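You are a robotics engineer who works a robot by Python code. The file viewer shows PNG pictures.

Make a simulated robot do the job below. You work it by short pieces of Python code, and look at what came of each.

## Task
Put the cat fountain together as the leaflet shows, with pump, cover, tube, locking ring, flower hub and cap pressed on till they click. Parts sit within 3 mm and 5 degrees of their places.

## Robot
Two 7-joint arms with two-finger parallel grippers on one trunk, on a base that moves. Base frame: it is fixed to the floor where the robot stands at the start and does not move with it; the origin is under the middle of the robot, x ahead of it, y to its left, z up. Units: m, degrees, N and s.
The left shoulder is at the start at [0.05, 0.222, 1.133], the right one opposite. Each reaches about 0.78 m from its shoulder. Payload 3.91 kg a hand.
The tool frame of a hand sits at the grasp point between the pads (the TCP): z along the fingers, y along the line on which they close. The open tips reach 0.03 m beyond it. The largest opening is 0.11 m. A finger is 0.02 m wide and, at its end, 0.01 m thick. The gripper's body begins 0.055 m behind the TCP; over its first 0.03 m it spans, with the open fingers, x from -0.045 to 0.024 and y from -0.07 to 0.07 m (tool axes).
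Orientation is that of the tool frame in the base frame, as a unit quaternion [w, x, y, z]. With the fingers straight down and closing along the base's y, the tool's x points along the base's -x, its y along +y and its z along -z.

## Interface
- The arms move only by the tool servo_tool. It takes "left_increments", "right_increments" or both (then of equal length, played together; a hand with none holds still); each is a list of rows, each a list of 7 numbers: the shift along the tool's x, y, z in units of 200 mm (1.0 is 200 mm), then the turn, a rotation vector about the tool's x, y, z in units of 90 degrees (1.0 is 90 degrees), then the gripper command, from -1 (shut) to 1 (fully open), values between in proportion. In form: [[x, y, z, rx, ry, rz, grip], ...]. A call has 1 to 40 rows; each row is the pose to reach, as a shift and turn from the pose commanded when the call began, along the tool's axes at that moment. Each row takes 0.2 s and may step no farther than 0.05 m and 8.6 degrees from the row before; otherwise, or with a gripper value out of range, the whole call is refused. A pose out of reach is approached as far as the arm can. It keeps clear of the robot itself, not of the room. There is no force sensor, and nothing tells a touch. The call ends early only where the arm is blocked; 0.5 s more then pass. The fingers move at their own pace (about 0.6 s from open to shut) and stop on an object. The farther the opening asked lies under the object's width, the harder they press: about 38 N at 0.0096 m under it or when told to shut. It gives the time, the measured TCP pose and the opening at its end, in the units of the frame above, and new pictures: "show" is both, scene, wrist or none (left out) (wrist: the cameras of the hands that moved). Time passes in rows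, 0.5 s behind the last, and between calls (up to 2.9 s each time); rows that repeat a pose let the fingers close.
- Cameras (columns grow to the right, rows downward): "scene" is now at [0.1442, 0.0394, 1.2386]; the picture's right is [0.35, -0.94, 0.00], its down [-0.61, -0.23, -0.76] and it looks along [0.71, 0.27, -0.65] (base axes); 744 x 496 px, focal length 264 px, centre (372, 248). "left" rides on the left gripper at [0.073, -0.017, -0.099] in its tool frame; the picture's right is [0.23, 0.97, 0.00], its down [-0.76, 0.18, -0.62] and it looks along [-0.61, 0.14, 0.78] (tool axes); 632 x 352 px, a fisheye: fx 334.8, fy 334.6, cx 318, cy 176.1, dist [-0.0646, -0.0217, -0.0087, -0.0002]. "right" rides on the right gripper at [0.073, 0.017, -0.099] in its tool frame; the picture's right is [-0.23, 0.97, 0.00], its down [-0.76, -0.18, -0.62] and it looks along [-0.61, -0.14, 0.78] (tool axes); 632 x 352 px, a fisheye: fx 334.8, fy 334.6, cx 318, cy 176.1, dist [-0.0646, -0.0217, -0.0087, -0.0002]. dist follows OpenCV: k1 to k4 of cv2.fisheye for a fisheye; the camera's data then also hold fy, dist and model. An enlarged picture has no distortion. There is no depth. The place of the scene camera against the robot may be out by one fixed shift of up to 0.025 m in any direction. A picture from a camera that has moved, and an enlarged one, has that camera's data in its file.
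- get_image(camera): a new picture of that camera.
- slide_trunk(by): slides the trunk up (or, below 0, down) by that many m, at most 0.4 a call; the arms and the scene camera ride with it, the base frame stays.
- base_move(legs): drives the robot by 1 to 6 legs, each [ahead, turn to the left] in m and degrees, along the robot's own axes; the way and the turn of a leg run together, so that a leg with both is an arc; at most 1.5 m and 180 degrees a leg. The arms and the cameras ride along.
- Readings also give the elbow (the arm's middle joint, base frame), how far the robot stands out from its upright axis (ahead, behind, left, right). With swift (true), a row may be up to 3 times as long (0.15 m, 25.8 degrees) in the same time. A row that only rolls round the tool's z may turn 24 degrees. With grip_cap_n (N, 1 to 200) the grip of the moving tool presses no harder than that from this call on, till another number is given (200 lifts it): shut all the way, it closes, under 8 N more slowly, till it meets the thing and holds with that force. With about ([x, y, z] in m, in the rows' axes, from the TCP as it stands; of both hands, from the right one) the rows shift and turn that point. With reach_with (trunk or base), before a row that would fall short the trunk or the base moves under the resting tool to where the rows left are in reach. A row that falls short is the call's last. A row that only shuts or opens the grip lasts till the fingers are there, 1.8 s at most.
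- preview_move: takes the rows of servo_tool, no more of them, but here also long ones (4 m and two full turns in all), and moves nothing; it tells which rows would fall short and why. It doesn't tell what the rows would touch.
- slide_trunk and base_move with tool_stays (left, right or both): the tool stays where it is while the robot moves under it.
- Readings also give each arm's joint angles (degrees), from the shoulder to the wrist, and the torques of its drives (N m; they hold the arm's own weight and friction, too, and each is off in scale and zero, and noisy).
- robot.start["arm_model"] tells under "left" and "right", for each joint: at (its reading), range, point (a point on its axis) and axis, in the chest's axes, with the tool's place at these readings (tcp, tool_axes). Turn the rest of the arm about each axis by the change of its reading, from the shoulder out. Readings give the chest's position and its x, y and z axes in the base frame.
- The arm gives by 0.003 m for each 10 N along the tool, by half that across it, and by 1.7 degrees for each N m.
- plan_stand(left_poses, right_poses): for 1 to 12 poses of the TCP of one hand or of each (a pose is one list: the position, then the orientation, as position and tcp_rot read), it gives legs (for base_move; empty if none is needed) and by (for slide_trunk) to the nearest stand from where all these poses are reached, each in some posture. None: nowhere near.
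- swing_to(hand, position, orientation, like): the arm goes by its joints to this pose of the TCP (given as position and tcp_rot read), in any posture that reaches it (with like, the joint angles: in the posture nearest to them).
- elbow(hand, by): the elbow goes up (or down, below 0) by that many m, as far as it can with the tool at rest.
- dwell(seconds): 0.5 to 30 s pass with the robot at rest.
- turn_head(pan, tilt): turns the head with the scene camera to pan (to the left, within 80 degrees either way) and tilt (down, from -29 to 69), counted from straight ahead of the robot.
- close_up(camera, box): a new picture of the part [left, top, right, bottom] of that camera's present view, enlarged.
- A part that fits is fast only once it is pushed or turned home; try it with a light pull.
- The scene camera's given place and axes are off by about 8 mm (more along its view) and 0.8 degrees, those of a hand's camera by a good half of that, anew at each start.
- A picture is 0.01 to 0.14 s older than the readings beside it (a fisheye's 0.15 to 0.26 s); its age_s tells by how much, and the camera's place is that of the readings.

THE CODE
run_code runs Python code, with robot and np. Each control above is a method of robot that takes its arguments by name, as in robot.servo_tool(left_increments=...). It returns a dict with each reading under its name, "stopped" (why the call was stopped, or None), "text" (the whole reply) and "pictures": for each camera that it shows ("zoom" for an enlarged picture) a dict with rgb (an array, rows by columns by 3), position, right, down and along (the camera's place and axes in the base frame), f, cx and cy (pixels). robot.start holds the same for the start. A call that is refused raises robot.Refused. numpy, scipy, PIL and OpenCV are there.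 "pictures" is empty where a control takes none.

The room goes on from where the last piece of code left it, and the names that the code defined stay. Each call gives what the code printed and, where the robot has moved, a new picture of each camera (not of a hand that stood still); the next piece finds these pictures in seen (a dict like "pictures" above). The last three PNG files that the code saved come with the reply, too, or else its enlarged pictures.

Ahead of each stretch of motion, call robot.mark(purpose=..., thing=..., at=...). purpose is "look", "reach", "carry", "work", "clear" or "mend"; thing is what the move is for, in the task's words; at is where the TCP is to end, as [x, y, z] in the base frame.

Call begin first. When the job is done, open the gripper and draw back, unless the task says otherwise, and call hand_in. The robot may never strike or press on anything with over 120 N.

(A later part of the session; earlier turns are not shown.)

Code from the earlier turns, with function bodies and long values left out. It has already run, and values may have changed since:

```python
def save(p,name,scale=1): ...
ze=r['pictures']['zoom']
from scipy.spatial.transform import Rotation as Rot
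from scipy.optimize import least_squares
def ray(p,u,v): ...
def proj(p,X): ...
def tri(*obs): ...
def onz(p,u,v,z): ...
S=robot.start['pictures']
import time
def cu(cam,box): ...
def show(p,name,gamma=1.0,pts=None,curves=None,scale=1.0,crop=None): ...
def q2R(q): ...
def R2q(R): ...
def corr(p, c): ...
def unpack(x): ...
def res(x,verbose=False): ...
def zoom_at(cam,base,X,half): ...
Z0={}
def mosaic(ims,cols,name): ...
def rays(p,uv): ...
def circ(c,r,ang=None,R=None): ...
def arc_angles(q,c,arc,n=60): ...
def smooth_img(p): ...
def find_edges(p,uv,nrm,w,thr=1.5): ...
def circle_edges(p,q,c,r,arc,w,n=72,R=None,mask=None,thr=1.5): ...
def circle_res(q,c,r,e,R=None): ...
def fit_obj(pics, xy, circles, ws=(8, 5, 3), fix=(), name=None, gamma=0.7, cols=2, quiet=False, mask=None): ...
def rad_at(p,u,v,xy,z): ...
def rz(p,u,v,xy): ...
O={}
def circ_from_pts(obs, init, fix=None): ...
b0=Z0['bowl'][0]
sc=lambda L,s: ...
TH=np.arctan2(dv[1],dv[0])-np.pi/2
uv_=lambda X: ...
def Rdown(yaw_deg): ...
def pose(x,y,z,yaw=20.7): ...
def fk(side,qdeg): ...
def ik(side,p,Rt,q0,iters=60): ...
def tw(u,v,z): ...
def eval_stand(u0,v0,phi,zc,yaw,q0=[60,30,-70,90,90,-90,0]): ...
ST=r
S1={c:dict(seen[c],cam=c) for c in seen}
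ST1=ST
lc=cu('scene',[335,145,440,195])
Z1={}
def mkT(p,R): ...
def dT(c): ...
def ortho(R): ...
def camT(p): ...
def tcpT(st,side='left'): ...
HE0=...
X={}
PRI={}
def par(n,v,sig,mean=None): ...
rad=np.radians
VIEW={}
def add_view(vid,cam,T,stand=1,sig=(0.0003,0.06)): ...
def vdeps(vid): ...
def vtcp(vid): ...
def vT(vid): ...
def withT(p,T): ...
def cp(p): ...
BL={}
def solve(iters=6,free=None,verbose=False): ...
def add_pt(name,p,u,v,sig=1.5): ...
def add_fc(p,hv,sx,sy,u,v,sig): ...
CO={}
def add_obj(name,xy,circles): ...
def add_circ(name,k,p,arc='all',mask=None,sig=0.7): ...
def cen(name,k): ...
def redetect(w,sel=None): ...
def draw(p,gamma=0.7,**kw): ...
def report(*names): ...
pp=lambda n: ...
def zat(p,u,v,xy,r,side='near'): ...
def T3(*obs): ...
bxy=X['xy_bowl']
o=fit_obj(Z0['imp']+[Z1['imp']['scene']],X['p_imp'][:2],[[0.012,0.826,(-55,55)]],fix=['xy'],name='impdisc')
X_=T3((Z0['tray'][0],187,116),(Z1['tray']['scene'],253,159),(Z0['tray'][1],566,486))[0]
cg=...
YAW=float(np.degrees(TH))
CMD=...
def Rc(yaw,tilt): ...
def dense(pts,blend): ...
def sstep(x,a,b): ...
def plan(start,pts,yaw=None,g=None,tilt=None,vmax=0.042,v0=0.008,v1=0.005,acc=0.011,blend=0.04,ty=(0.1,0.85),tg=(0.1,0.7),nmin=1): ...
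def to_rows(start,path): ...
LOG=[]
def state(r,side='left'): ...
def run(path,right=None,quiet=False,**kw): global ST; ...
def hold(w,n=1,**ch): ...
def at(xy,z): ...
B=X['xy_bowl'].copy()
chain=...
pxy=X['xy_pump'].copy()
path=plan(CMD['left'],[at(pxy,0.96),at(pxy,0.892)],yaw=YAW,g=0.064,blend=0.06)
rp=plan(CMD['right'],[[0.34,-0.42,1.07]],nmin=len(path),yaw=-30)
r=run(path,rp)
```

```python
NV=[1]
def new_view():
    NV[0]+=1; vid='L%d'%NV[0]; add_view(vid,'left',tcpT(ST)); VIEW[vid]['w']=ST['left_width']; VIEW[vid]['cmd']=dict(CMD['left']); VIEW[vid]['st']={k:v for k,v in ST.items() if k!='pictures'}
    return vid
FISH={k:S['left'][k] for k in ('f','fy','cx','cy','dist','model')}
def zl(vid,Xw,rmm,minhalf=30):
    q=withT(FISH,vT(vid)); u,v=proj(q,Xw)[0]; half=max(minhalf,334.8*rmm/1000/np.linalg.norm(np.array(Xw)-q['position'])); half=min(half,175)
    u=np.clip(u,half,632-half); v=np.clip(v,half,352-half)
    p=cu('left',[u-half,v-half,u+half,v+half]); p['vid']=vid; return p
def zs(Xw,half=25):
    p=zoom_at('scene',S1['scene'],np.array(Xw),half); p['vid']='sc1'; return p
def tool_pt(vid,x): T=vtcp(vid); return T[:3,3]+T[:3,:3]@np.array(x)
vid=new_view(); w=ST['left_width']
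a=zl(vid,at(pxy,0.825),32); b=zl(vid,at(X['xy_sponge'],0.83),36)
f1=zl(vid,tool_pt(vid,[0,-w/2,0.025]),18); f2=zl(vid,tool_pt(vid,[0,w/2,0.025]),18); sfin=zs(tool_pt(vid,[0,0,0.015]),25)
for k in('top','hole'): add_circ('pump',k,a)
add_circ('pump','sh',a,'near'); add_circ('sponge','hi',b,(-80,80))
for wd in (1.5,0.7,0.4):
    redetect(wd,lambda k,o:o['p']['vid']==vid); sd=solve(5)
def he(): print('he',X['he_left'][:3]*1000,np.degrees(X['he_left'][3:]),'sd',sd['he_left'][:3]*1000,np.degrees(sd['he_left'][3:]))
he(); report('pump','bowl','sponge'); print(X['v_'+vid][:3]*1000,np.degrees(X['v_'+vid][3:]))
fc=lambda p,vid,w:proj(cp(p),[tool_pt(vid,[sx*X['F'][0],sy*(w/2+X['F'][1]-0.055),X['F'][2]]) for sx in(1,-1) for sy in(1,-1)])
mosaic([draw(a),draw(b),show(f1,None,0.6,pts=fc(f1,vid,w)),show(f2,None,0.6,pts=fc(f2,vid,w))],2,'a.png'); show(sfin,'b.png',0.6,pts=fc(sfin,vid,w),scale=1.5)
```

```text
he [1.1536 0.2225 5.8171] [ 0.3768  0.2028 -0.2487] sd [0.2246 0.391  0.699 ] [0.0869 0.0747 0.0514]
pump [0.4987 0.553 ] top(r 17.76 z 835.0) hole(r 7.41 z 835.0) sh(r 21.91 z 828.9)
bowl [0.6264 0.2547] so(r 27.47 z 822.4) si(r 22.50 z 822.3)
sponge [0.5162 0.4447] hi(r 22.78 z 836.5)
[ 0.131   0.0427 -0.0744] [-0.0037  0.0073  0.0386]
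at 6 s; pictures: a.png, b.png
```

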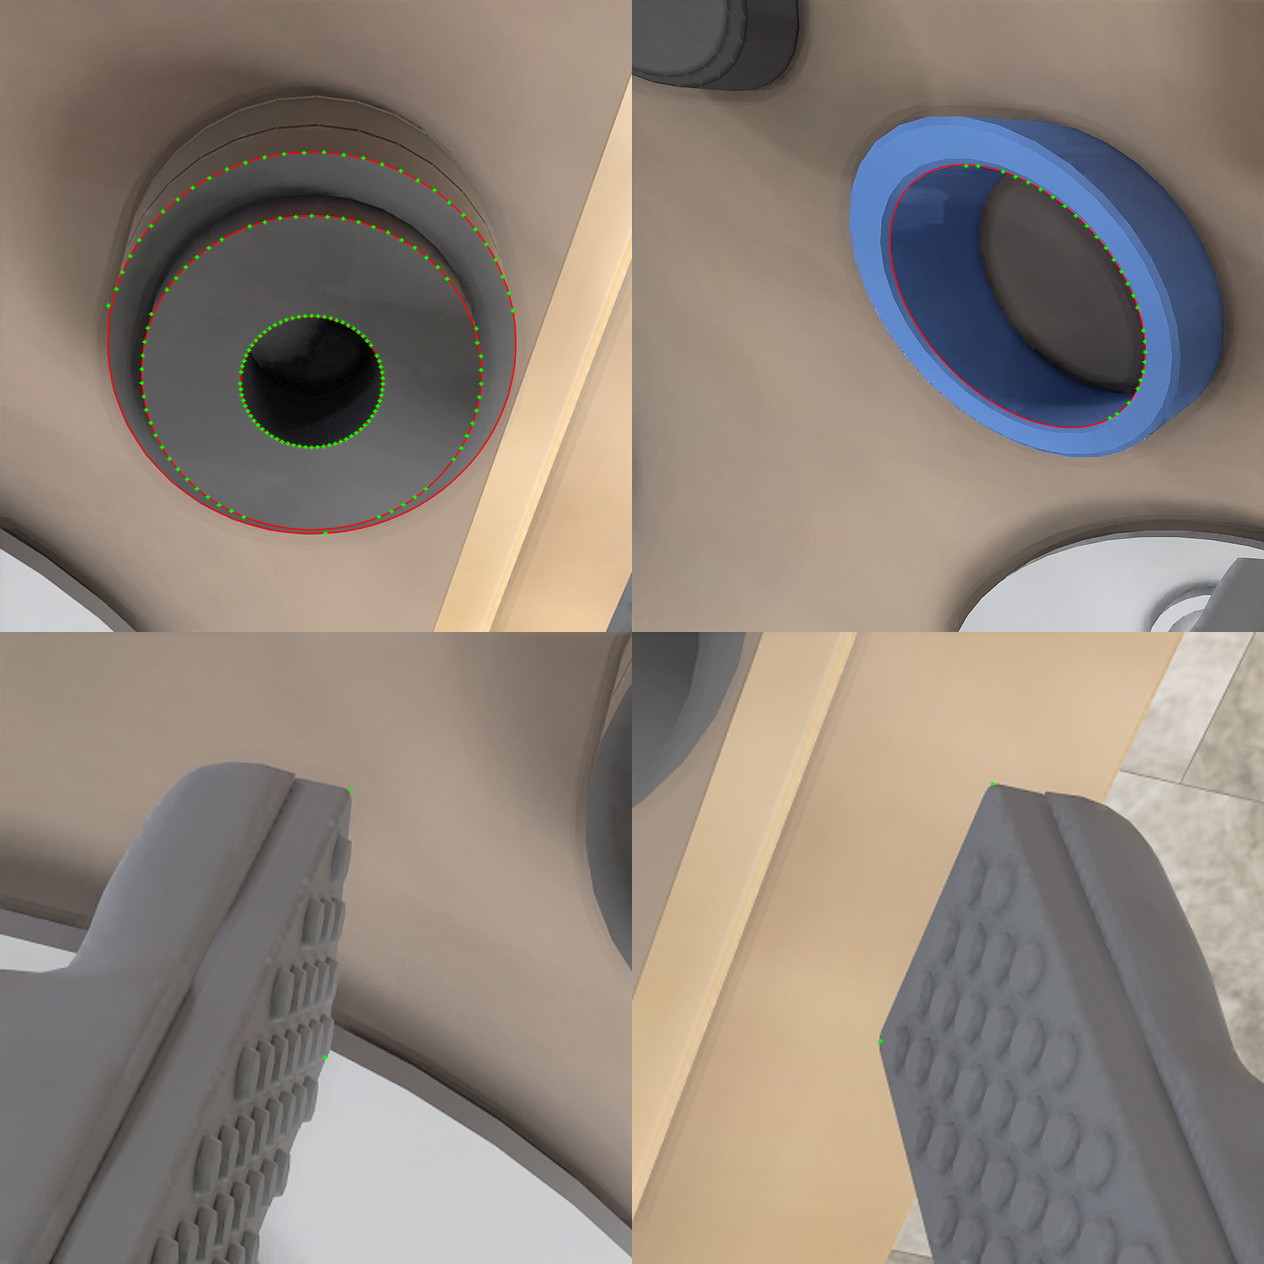

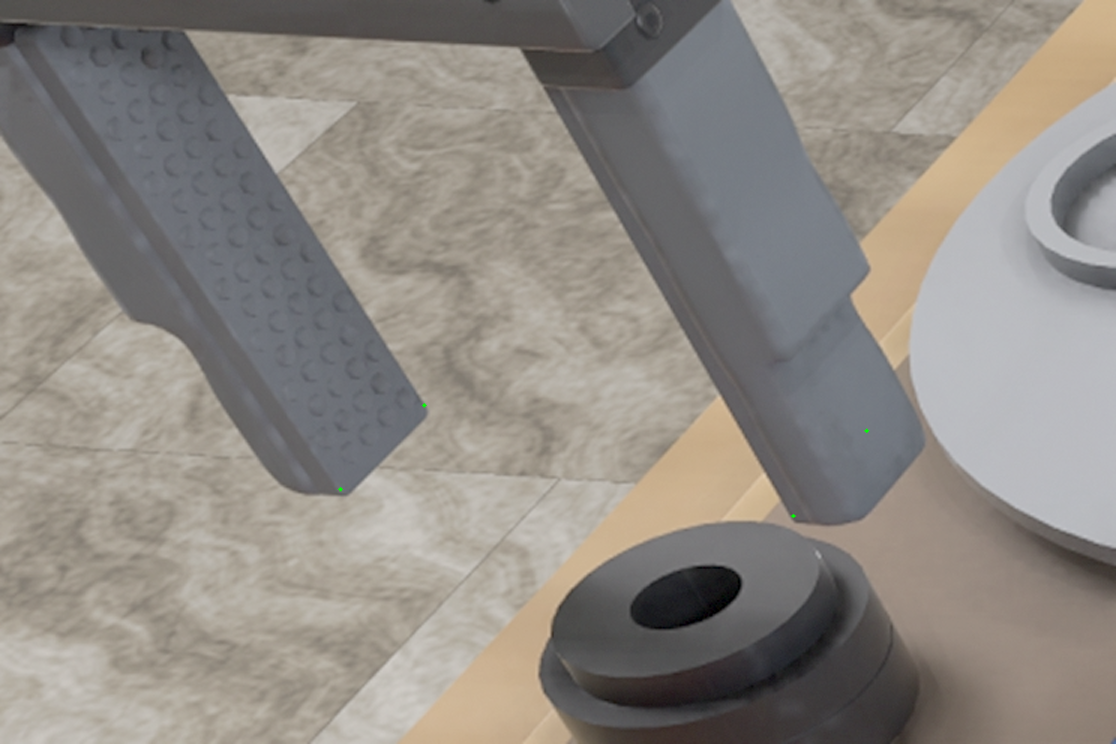

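```python
def add_fcw(p,hv,sx,sy,u,v,sig):
    w=VIEW[hv]['w']
    def fn(): return (proj(cp(p),tool_pt(hv,[sx*X['F'][0],sy*(w/2+X['F'][1]-0.055),X['F'][2]]))[0]-[u,v])/sig
    BL[('fc',id(p),sx,sy,hv)]=(list(set(vdeps(p['vid'])+['v_'+hv,'F'])),fn,1)
for p,sx,sy,u,v,s in [(f1,1,-1,351,159,2),(f1,-1,-1,326,426,2),(f2,1,1,360,153,2),(f2,-1,1,247,410,2),(sfin,1,1,344/1.5,496/1.5,2),(sfin,-1,1,428/1.5,411/1.5,2),(sfin,1,-1,797/1.5,522/1.5,2)]: add_fcw(p,vid,sx,sy,u,v,s)
sd=solve(5); he(); report('pump','bowl'); print(X['F'])
for p,v in [(S['left'],'L0'),(S1['left'],'L1'),(seen['left'],vid),(a,vid),(f2,vid)]:
    Tn=VIEW[v]['T']@HE0['left']; D=np.linalg.inv(VIEW[v]['T'])@camT(p)
    print(D[:3,3]*1000,np.degrees(Rot.from_matrix(HE0['left'][:3,:3].T@D[:3,:3]).as_rotvec()),p['age_s'])
```

```text
he [1.1812 0.2414 5.4536] [ 0.3848  0.2031 -0.2614] sd [0.2008 0.3757 0.5013] [0.0852 0.0708 0.0469]
pump [0.4983 0.5527] top(r 17.72 z 835.7) hole(r 7.39 z 835.8) sh(r 21.84 z 829.7)
bowl [0.626  0.2548] so(r 27.45 z 823.0) si(r 22.48 z 823.0)
[0.0097 0.0561 0.0299]
[  73.8     -15.9998 -100.1322] [-0.0153 -0.0682 -0.0699] 0.185
[ 73.8649 -16.6008 -98.5   ] [0.0153 0.0682 0.0699] 0.176
[ 74.201  -17.0748 -98.6178] [0.0454 0.0054 0.1268] 0.175
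[ 74.201  -17.0748 -98.6178] [0.0454 0.0054 0.1268] 0.175
[ 74.201  -17.0748 -98.6178] [0.0454 0.0054 0.1268] 0.175
at 6 s; pictures: none, as the robot has not moved
```

```python
def off(vid): return vtcp(vid)[:3,3]-VIEW[vid]['cmd']['p']
pxy=X['xy_pump'].copy(); print(off(vid))
path=plan(CMD['left'],[at(pxy,0.8485)-off(vid)],vmax=0.02,v1=0.004)
path+=hold(path[-1],1,g=0.0)
r=run(path)
vid=new_view(); a=zl(vid,at(pxy,0.825),32); print(proj(cp(a),cen('pump','top')[0]))
show(a,'a.png',0.6,curves=[proj(cp(a),circ(*cen('pump',k))) for k in('top','hole','sh')])
```

```text
[ 0.     -0.0022 -0.0012]
t 8.2 stopped None | pos [0.4972 0.5542 0.8509] meas-cmd mm [-1.08 -0.64  1.18] rot [-0.18 -0.27  0.16] w 0.0432 q [46.4, 111.4, -86.2, 84.5, 112.1, -55.4, 5.0] chest z 1.1329
[[316.9902 387.0406]]
at 8 s; pictures: scene, left, a.png
```

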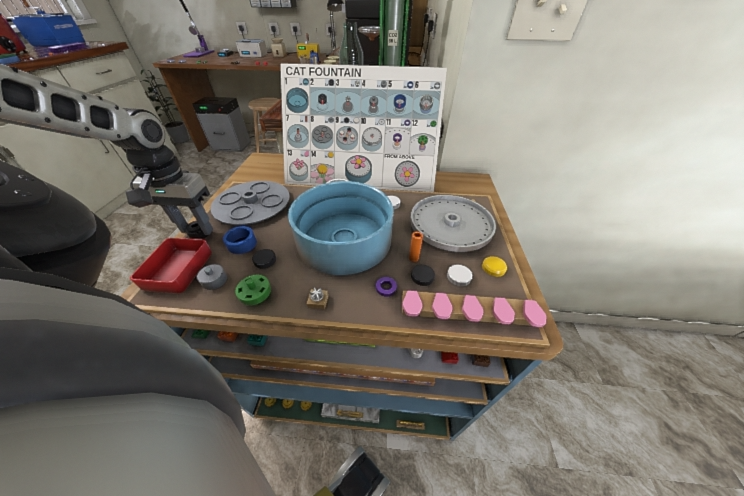

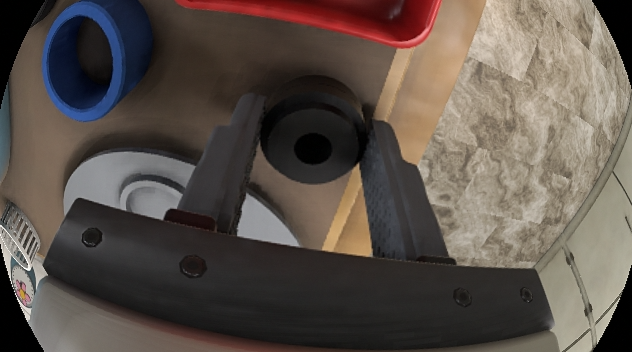

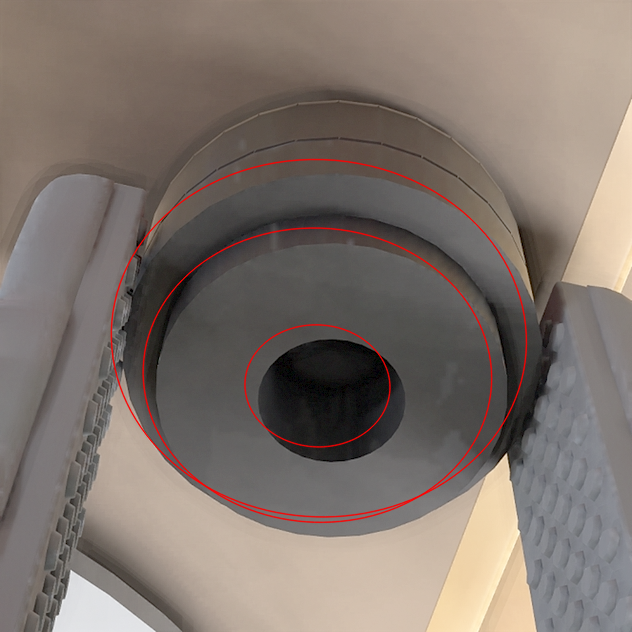

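```python
RZ=np.diag([-1.,1,-1])
def fit_rigid(pics,c0,circles,tilt=False,R0=np.eye(3),sz=0.003,ws=(2,1,0.5,0.3),mask=None,thr=1.5,st=1.0,gamma=0.6,qs=None,sxy=0.02):
    # circles: (r,dz,arc or {pic index:arc}) about an axis through c0; returns centre and tilt in the base frame
    qs=qs or [cp(p) for p in pics]; x=np.concatenate([c0,[0,0]]); xi=x.copy()
    sig=np.array([sxy,sxy,sz]+[rad(st) if tilt else 1e-7]*2)
    def pose(x): return x[:3],Rot.from_rotvec([x[3],x[4],0]).as_matrix()@R0
    for w in ws:
        c,R=pose(x); E=[]
        for j,(r,dz,arc) in enumerate(circles):
            for k,(p,q) in enumerate(zip(pics,qs)):
                ar=arc.get(k) if isinstance(arc,dict) else arc
                if ar is None: continue
                scl=q['f']/np.linalg.norm(c-q['position'])/1000
                E.append((k,j,circle_edges(p,q,c+R[:,2]*dz,r,ar,max(2,w*scl),R=R,mask=mask,thr=thr,n=90)))
        def f(x):
            c,R=pose(x)
            return np.concatenate([circle_res(qs[k],c+R[:,2]*circles[j][1],circles[j][0],e,R) for k,j,e in E])
        fs_=max(0.6,w*scl/5)
        def g(x):
            r=f(x)/fs_; return np.concatenate([np.sign(r)*np.sqrt(np.log1p(r*r))*fs_/0.7*0.35,(x-xi)/sig])
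        x=least_squares(g,x,x_scale=0.001).x
    c,R=pose(x)
    ims=[show(p,None,gamma,pts=np.concatenate([e for kk,j,e in E if kk==k]+[np.zeros((0,2))]),curves=[proj(q,circ(c+R[:,2]*dz,r,None,R)) for r,dz,_ in circles]) for k,(p,q) in enumerate(zip(pics,qs))]
    return dict(c=c,R=R,tilt=np.degrees(x[3:]),res=float(np.median(np.abs(f(x)))),n=sum(len(e) for _,_,e in E),ims=ims)
def in_tool(vid,c): T=vtcp(vid); return T[:3,:3].T@(c-T[:3,3])
PUMP=[(0.01775,0,'all'),(0.0074,0,'all'),(0.02188,-0.006,'near')]
o=fit_rigid([a],tool_pt(vid,[0,0,0.015]),PUMP,tilt=True,st=3)
print(o['c'],o['tilt'],o['res'],in_tool(vid,o['c'])*1000)
b=zl(vid,at(X['xy_sponge'],0.83),36)
o2=fit_rigid([b],cen('sponge','hi')[0],[(X['sponge.hi'][0],0,(-80,80))]); print('sponge shift',(o2['c']-cen('sponge','hi')[0])*1000,o2['res'])
sp=zs(at(pxy,0.83)); o3=fit_rigid([sp],cen('pump','top')[0],[(0.0074,0,'all'),(0.01775,0,(-90,30))],sz=1e-5); print('scene pump shift',(o3['c']-cen('pump','top')[0])*1000)
print(camT(a)[:3,3]-(VIEW[vid]['T']@HE0['left'])[:3,3])
mosaic(o['ims']+o2['ims']+o3['ims'],2,'a.png')
```

```text
[0.498  0.5543 0.8376] [-0.3173  0.0522] 0.3829466465200173 [-0.7125 -0.1437 13.3518]
sponge shift [ 0.9685 -0.9626  0.5784] 0.07032582405014469
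scene pump shift [-0.8619  1.3712 -0.    ]
[-0.0012 -0.0003 -0.0005]
at 8 s; pictures: a.png
```

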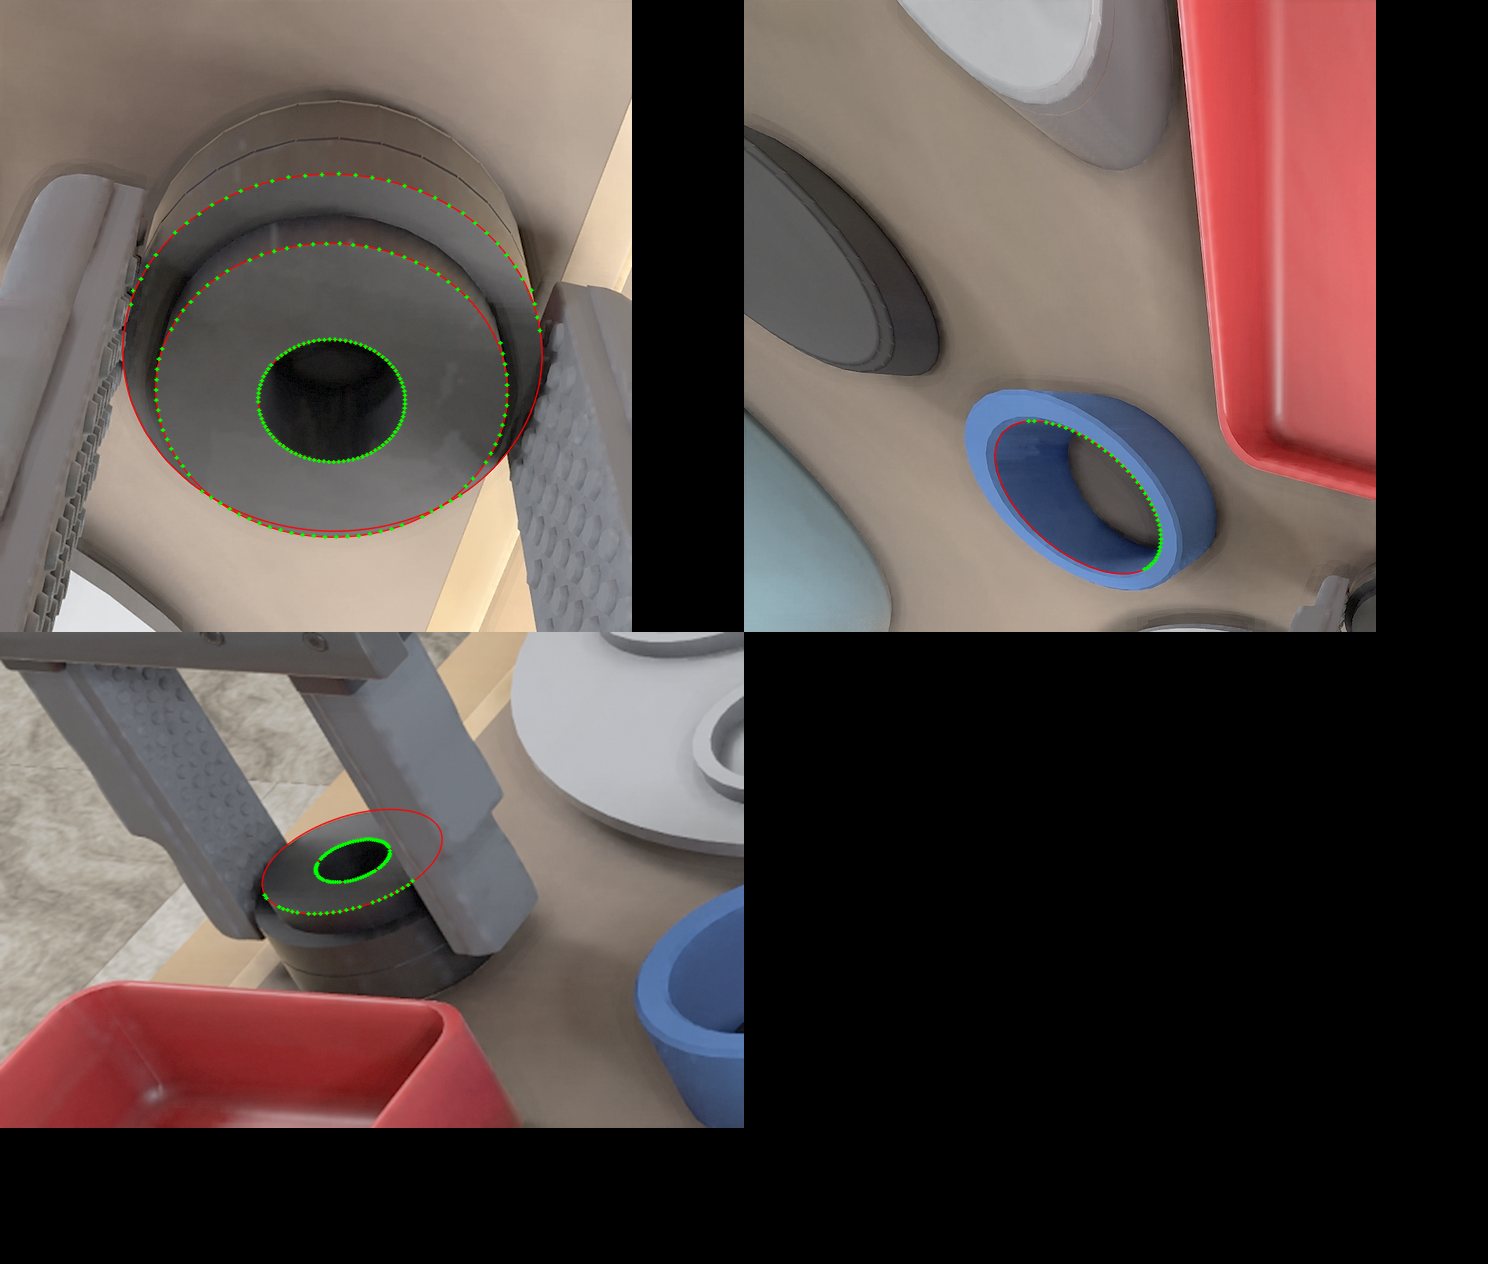

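```python
def add_view(vid,cam,T,stand=1,sig=(0.0008,0.1)):
    VIEW[vid]=dict(cam=cam,T=T,stand=stand)
    if cam!='scene': par('v_'+vid,np.zeros(6),[sig[0]]*3+[rad(sig[1])]*3)
for k in PRI:
    if k.startswith('v_'): PRI[k][1][:]=[0.0008]*3+[rad(0.1)]*3
sd=solve(5); he(); report('pump','bowl')
B=X['xy_bowl'].copy(); inh=in_tool(vid,o['c'])
tgt=at(B,X['bowl.si'][1]+0.010+0.026)-Rdown(YAW)@inh
robot.mark(purpose='carry',thing='pump',at=[float(tgt[0]),float(tgt[1]),0.856])
path=plan(CMD['left'],[at(CMD['left']['p'],0.968),at(tgt,0.968),tgt],blend=[0.06,0.045],v1=0.004)
r=run(path)
vid=new_view(); a=zl(vid,tool_pt(vid,[0,0,0.035]),40); sp=zs(at(B,0.835))
o=fit_rigid([a],tool_pt(vid,inh),PUMP,tilt=True,st=3); print(o['c'],o['tilt'],o['res'],in_tool(vid,o['c'])*1000)
SOCK=[(X['bowl.so'][0],0,(-65,65)),(X['bowl.si'][0],0,(-55,55))]
t=fit_rigid([a],cen('bowl','si')[0],SOCK,sz=0.001,thr=1); print(t['c'],t['res'],t['n'],'part-target',(o['c']-t['c'])*1000)
mosaic(o['ims']+t['ims']+[show(sp,None,0.7)],2,'a.png')
```

```text
he [1.204  0.2588 5.4779] [ 0.3941  0.1958 -0.277 ] sd [0.2836 0.4255 0.5238] [0.1158 0.1011 0.0544]
pump [0.4982 0.5525] top(r 17.70 z 836.0) hole(r 7.38 z 836.1) sh(r 21.82 z 829.9)
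bowl [0.626  0.2548] so(r 27.43 z 823.3) si(r 22.46 z 823.2)
t 11.9 stopped None | pos [0.6251 0.2554 0.8726] meas-cmd mm [-0.14  0.68  0.02] rot [-0.18 -0.27  0.16] w 0.0432 q [32.2, 73.0, -35.5, 104.5, 75.7, -91.4, 62.1] chest z 1.1329
[0.6259 0.2555 0.8591] [-0.3553  0.0879] 0.2806733575858562 [-0.7383 -0.1614 13.4847]
[0.6268 0.2552 0.8233] 0.22567182159687632 47 part-target [-0.9152  0.277  35.859 ]
at 12 s; pictures: scene, left, a.png
```

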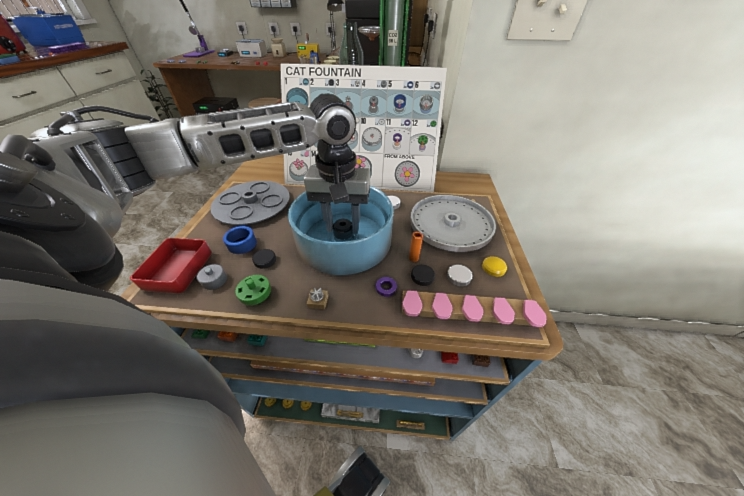

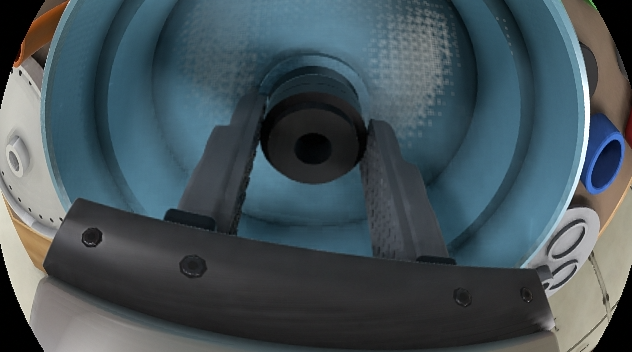

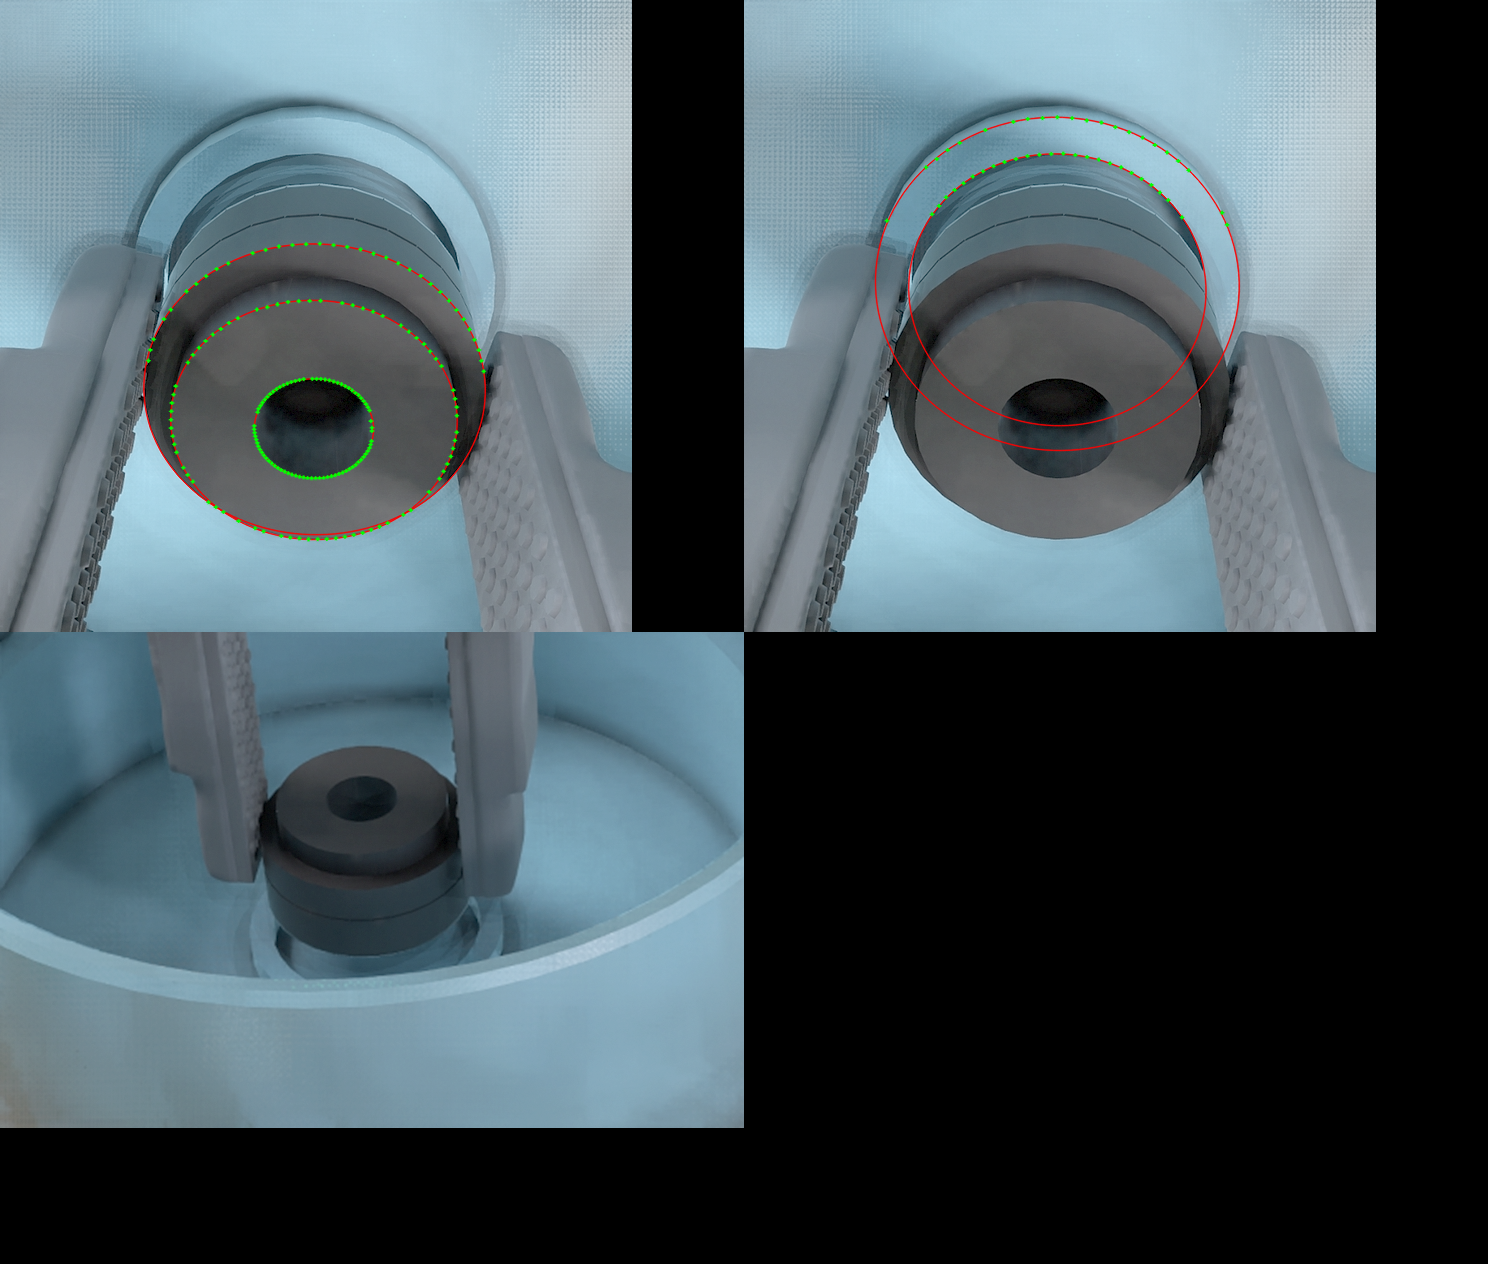

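```python
big=cu('left',[140,0,490,350]); big['vid']=vid
par('bowl.le',[0.087,0.8642],[0.004,0.01]); par('bowl.ri',[0.096,0.895],[0.004,0.01])
add_circ('bowl','le',Z1['bowl']['left'],(60,300)); add_circ('bowl','le',b0,(115,245)); add_circ('bowl','le',Z1['bowl']['scene'],(115,245)); add_circ('bowl','le',ze,(130,250))
for wd in (2.5,1.5,0.7):
    redetect(wd,lambda k,o:k[1]=='le'); solve(4,free=['bowl.le'])
report('bowl')
full=robot.get_image(camera='left')['pictures']['left']; full.update(cam='left',vid=vid)
mosaic([draw(Z1['bowl']['left']),draw(Z1['bowl']['scene']),show(big,None,0.8,curves=[proj(cp(big),circ(*cen('bowl','le')))]),show(full,None,0.8,curves=[proj(cp(full),circ(*cen('bowl','le')))])],2,'a.png')
```

```text
bowl [0.626  0.2548] so(r 27.43 z 823.3) si(r 22.46 z 823.2) le(r 86.86 z 864.5) ri(r 96.00 z 895.0)
at 12 s; pictures: a.png
```

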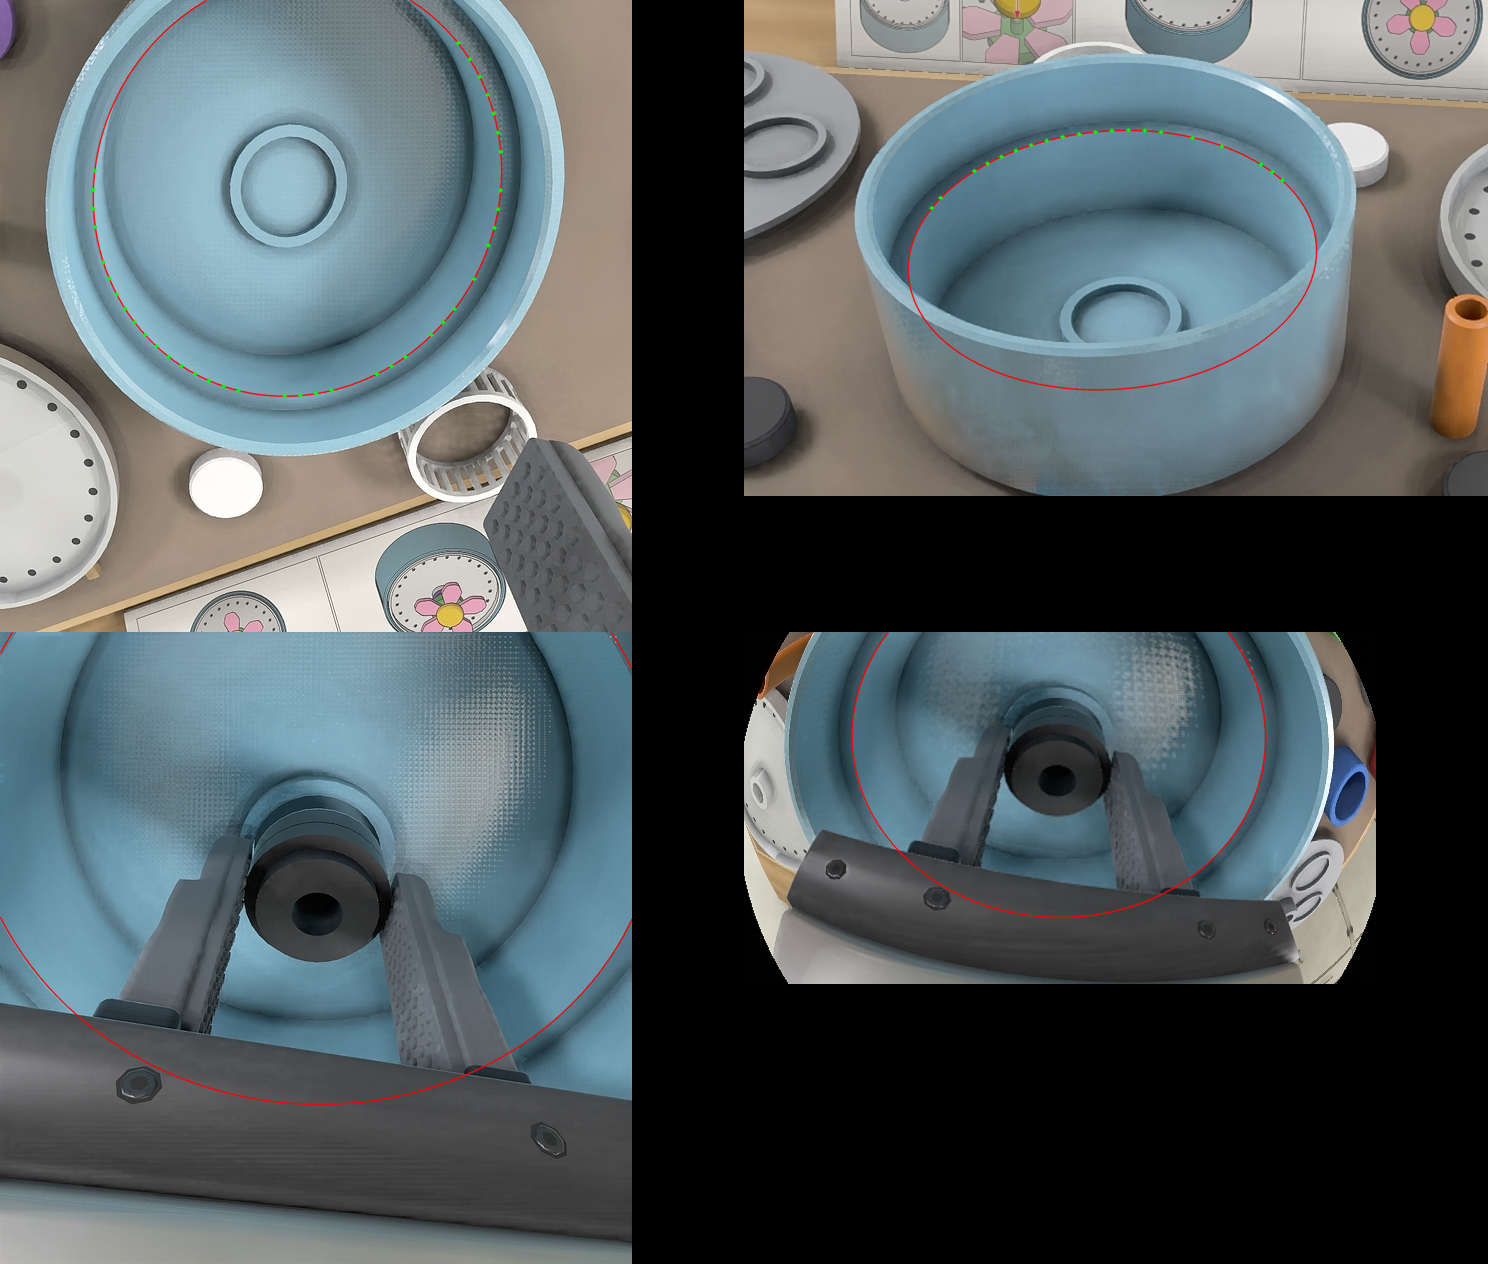

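```python
INST={}
def add_inst(iname,shape,ref,c,sig_t=2.0,sig=0.02,tilt0=(0,0)):
    INST[iname]=(shape,ref); par('i_'+iname,list(c)+list(tilt0),list(np.broadcast_to(sig,3))+[rad(sig_t)]*2)
def geo(name,k):
    if name in INST:
        sh,ref=INST[name]; x=X['i_'+name]; R=Rot.from_rotvec([x[3],x[4],0]).as_matrix()
        return x[:3]+R[:,2]*(X[sh+'.'+k][1]-X[sh+'.'+ref][1]),X[sh+'.'+k][0],R
    c,r=cen(name,k); return c,r,None
def gdeps(name,k):
    if name in INST:
        sh,ref=INST[name]; return list({'i_'+name,sh+'.'+k,sh+'.'+ref})
    return ['xy_'+name,name+'.'+k]
def redetect(w,sel=None,thr=1.2):
    for key,o in CO.items():
        name,k,_=key
        if sel and not sel(key,o): continue
        p=o['p']; c,r,R=geo(name,k); q=cp(p)
        scale=q['f']/np.linalg.norm(c-q['position'])/1000
        e=circle_edges(p,q,c,r,o['arc'],max(2.0,w*scale),mask=o['mask'],R=R,thr=thr,n=90); o['e']=e
        def fn(p=p,name=name,k=k,e=e,s=o['sig']*max(1,w*scale/6)):
            c,r,R=geo(name,k); return circle_res(cp(p),c,r,e,R)/s
        BL[key]=(vdeps(p['vid'])+gdeps(name,k),fn,min(1,8/max(1,len(e))))
def gcirc(name,k):
    c,r,R=geo(name,k); return circ(c,r,None,R)
def draw(p,gamma=0.7,extra=(),**kw):
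    pts=[o['e'] for key,o in CO.items() if o['p'] is p and 'e' in o]
    cv=[proj(cp(p),gcirc(key[0],key[1])) for key,o in CO.items() if o['p'] is p]+[(proj(cp(p),e),(255,255,0)) for e in extra]
    return show(p,None,gamma,pts=np.concatenate(pts) if pts else None,curves=cv,**kw)
def refine(pics,free,ws=(1.5,0.8,0.4,0.3),glob=True):
    global sd
    ids=[id(p) for p in pics]
    for w in ws:
        redetect(w,lambda k,o:id(o['p']) in ids); sd=solve(5,free=free)
    if glob: sd=solve(3)
    print({(k[0],k[1],CO[k]['p']['vid']):(len(CO[k]['e']),round(float(np.median(np.abs(BL[k][1]()))*0.7),2) if len(CO[k]['e']) else None) for k in CO if id(CO[k]['p']) in ids})
def inst(n): x=X['i_'+n]; return x[:3].copy()
def rel(n,vid,xy): 
    x=X['i_'+n]; print(n,x[:3],'tilt',np.degrees(x[3:]),'off target mm',(x[:2]-xy)*1000,'in tool',in_tool(vid,x[:3])*1000,'true-cmd',off(vid)*1000,'sd',sd['i_'+n][:3]*1000)
add_inst('pumpA','pump','top',o['c'])
for k,ar in [('top','all'),('hole','all'),('sh','near')]: add_circ('pumpA',k,a,ar)
for k,ar in [('top',[(-70,70),(120,240)]),('hole','all'),('sh',(-60,60))]: add_circ('pumpA',k,sp,ar)
add_circ('bowl','so',a,(-65,65)); add_circ('bowl','si',a,(-55,55)); add_circ('bowl','le',full,[(45,110),(-110,-45)],sig=0.4)
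t0=time.time(); refine([a,sp,full],['v_'+vid,'i_pumpA']); print(time.time()-t0)
he(); report('bowl','pump'); rel('pumpA',vid,X['xy_bowl'])
mosaic([draw(a),draw(sp),draw(full)],2,'a.png')
```

```text
{('pumpA', 'top', 'L4'): (77, 0.26), ('pumpA', 'hole', 'L4'): (78, 0.32), ('pumpA', 'sh', 'L4'): (32, 0.18), ('pumpA', 'top', 'sc1'): (57, 0.17), ('pumpA', 'hole', 'sc1'): (75, 0.24), ('pumpA', 'sh', 'sc1'): (22, 0.18), ('bowl', 'so', 'L4'): (25, 0.31), ('bowl', 'si', 'L4'): (23, 0.14), ('bowl', 'le', 'L4'): (25, 0.55)}
2.639237880706787
he [1.1253 0.1944 5.4263] [ 0.3672  0.2255 -0.2753] sd [0.2521 0.4089 0.5167] [0.1058 0.09   0.0527]
bowl [0.6262 0.2549] so(r 27.42 z 823.6) si(r 22.48 z 823.5) le(r 86.75 z 864.7) ri(r 96.00 z 895.0)
pump [0.4984 0.5526] top(r 17.72 z 836.1) hole(r 7.40 z 836.1) sh(r 21.86 z 830.1)
pumpA [0.6255 0.2553 0.8584] tilt [-0.1963  0.0873] off target mm [-0.6607  0.3489] in tool [-0.7697 -0.1813 13.6135] true-cmd [-0.5705  0.4672 -0.5264] sd [0.5276 0.4752 0.7474]
at 12 s; pictures: a.png
```

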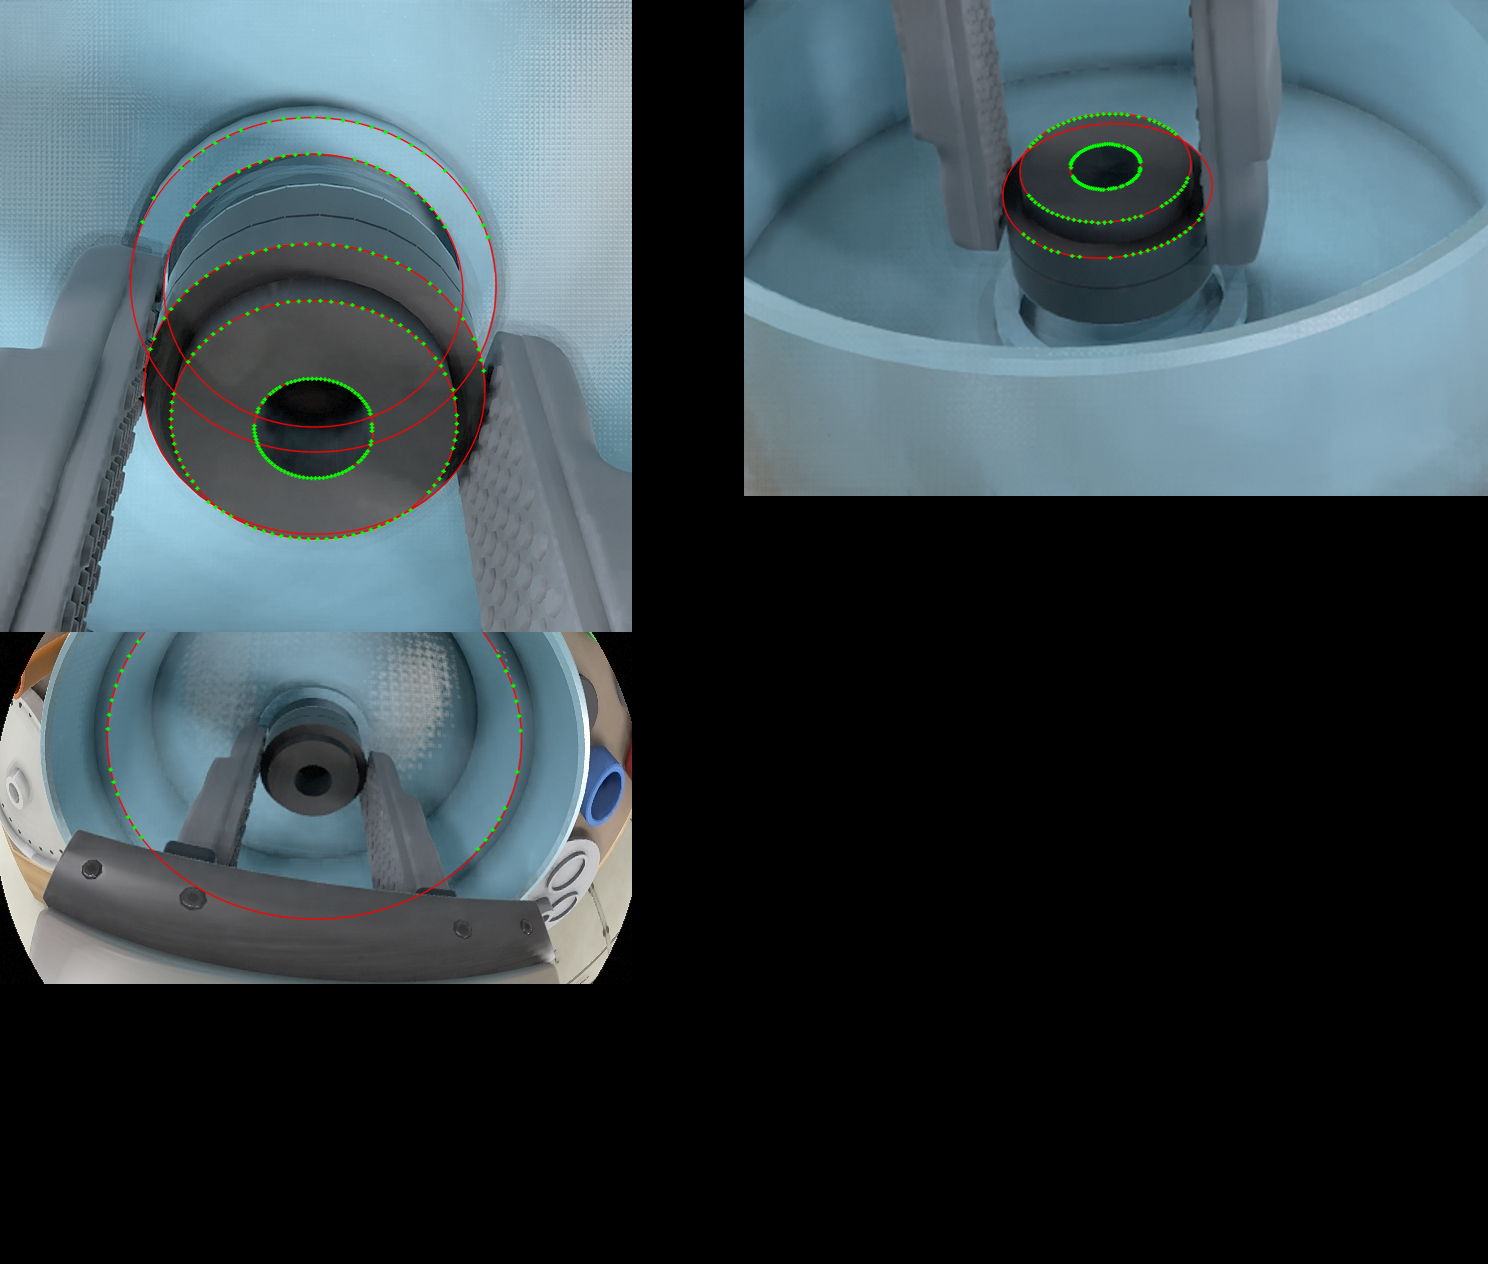

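```python
def nudge(d,vmax=0.006,**kw):
    return plan(CMD['left'],[CMD['left']['p']+np.array(d)/1000],vmax=vmax,v0=min(vmax,0.008),v1=min(vmax,0.003),**kw)
def look_part(iname,shape,ref,c0,hand_arcs,scene_arcs,tgt_arcs,rmm=40,zt=0.035,ledge=False,glob=True,ws=(1.5,0.8,0.4,0.3),zsc=None,sig_t=2.0,tgt_scene=()):
    global vid,a,sp,full
    vid=new_view(); a=zl(vid,tool_pt(vid,[0,0,zt]),rmm); c=c0(vid) if callable(c0) else c0
    sp=zs(c-[0,0,0.015] if zsc is None else zsc); pics=[a,sp]
    add_inst(iname,shape,ref,c,sig_t)
    for k,ar in hand_arcs: add_circ(iname,k,a,ar)
    for k,ar in scene_arcs: add_circ(iname,k,sp,ar)
    for n,k,ar in tgt_arcs: add_circ(n,k,a,ar)
    for n,k,ar in tgt_scene: add_circ(n,k,sp,ar)
    if ledge:
        full=robot.get_image(camera='left')['pictures']['left']; full.update(cam='left',vid=vid); pics.append(full)
        add_circ('bowl','le',full,[(45,110),(-110,-45)],sig=0.5)
    refine(pics,['v_'+vid,'i_'+iname],ws=ws,glob=glob)
    mosaic([draw(a),draw(sp)],2,'a.png')
inh=in_tool(vid,inst('pumpA'))
r=run(nudge([0.70,-0.26,-7.2]))
PH=[('top','all'),('hole','all'),('sh','near')]; PS=[('top',[(-70,70),(120,240)]),('hole','all'),('sh',(-60,60))]
look_part('pumpB','pump','top',lambda v:tool_pt(v,inh),PH,PS,[('bowl','so',(-65,65)),('bowl','si',(-50,50))],ledge=True,ws=(1.0,0.6,0.3))
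rel('pumpB',vid,X['xy_bowl'])
```

```text
t 12.5 stopped None | pos [0.6254 0.2539 0.8648] meas-cmd mm [-0.54 -0.56 -0.58] rot [-0.2  -0.15  0.16] w 0.0432 q [31.6, 72.6, -35.9, 104.1, 75.0, -90.5, 62.0] chest z 1.1329
{('pumpB', 'top', 'L5'): (72, 0.22), ('pumpB', 'hole', 'L5'): (69, 0.22), ('pumpB', 'sh', 'L5'): (34, 0.2), ('pumpB', 'top', 'sc1'): (45, 0.26), ('pumpB', 'hole', 'sc1'): (67, 0.25), ('pumpB', 'sh', 'sc1'): (22, 0.22), ('bowl', 'so', 'L5'): (25, 0.61), ('bowl', 'si', 'L5'): (18, 0.43), ('bowl', 'le', 'L5'): (0, None)}
pumpB [0.6264 0.2547 0.8505] tilt [-0.462  -0.1227] off target mm [0.5366 0.0635] in tool [-0.7442 -0.1168 13.5668] true-cmd [-0.2889  0.1563 -1.3572] sd [0.4593 0.4135 0.709 ]
at 13 s; pictures: scene, left, a.png
```

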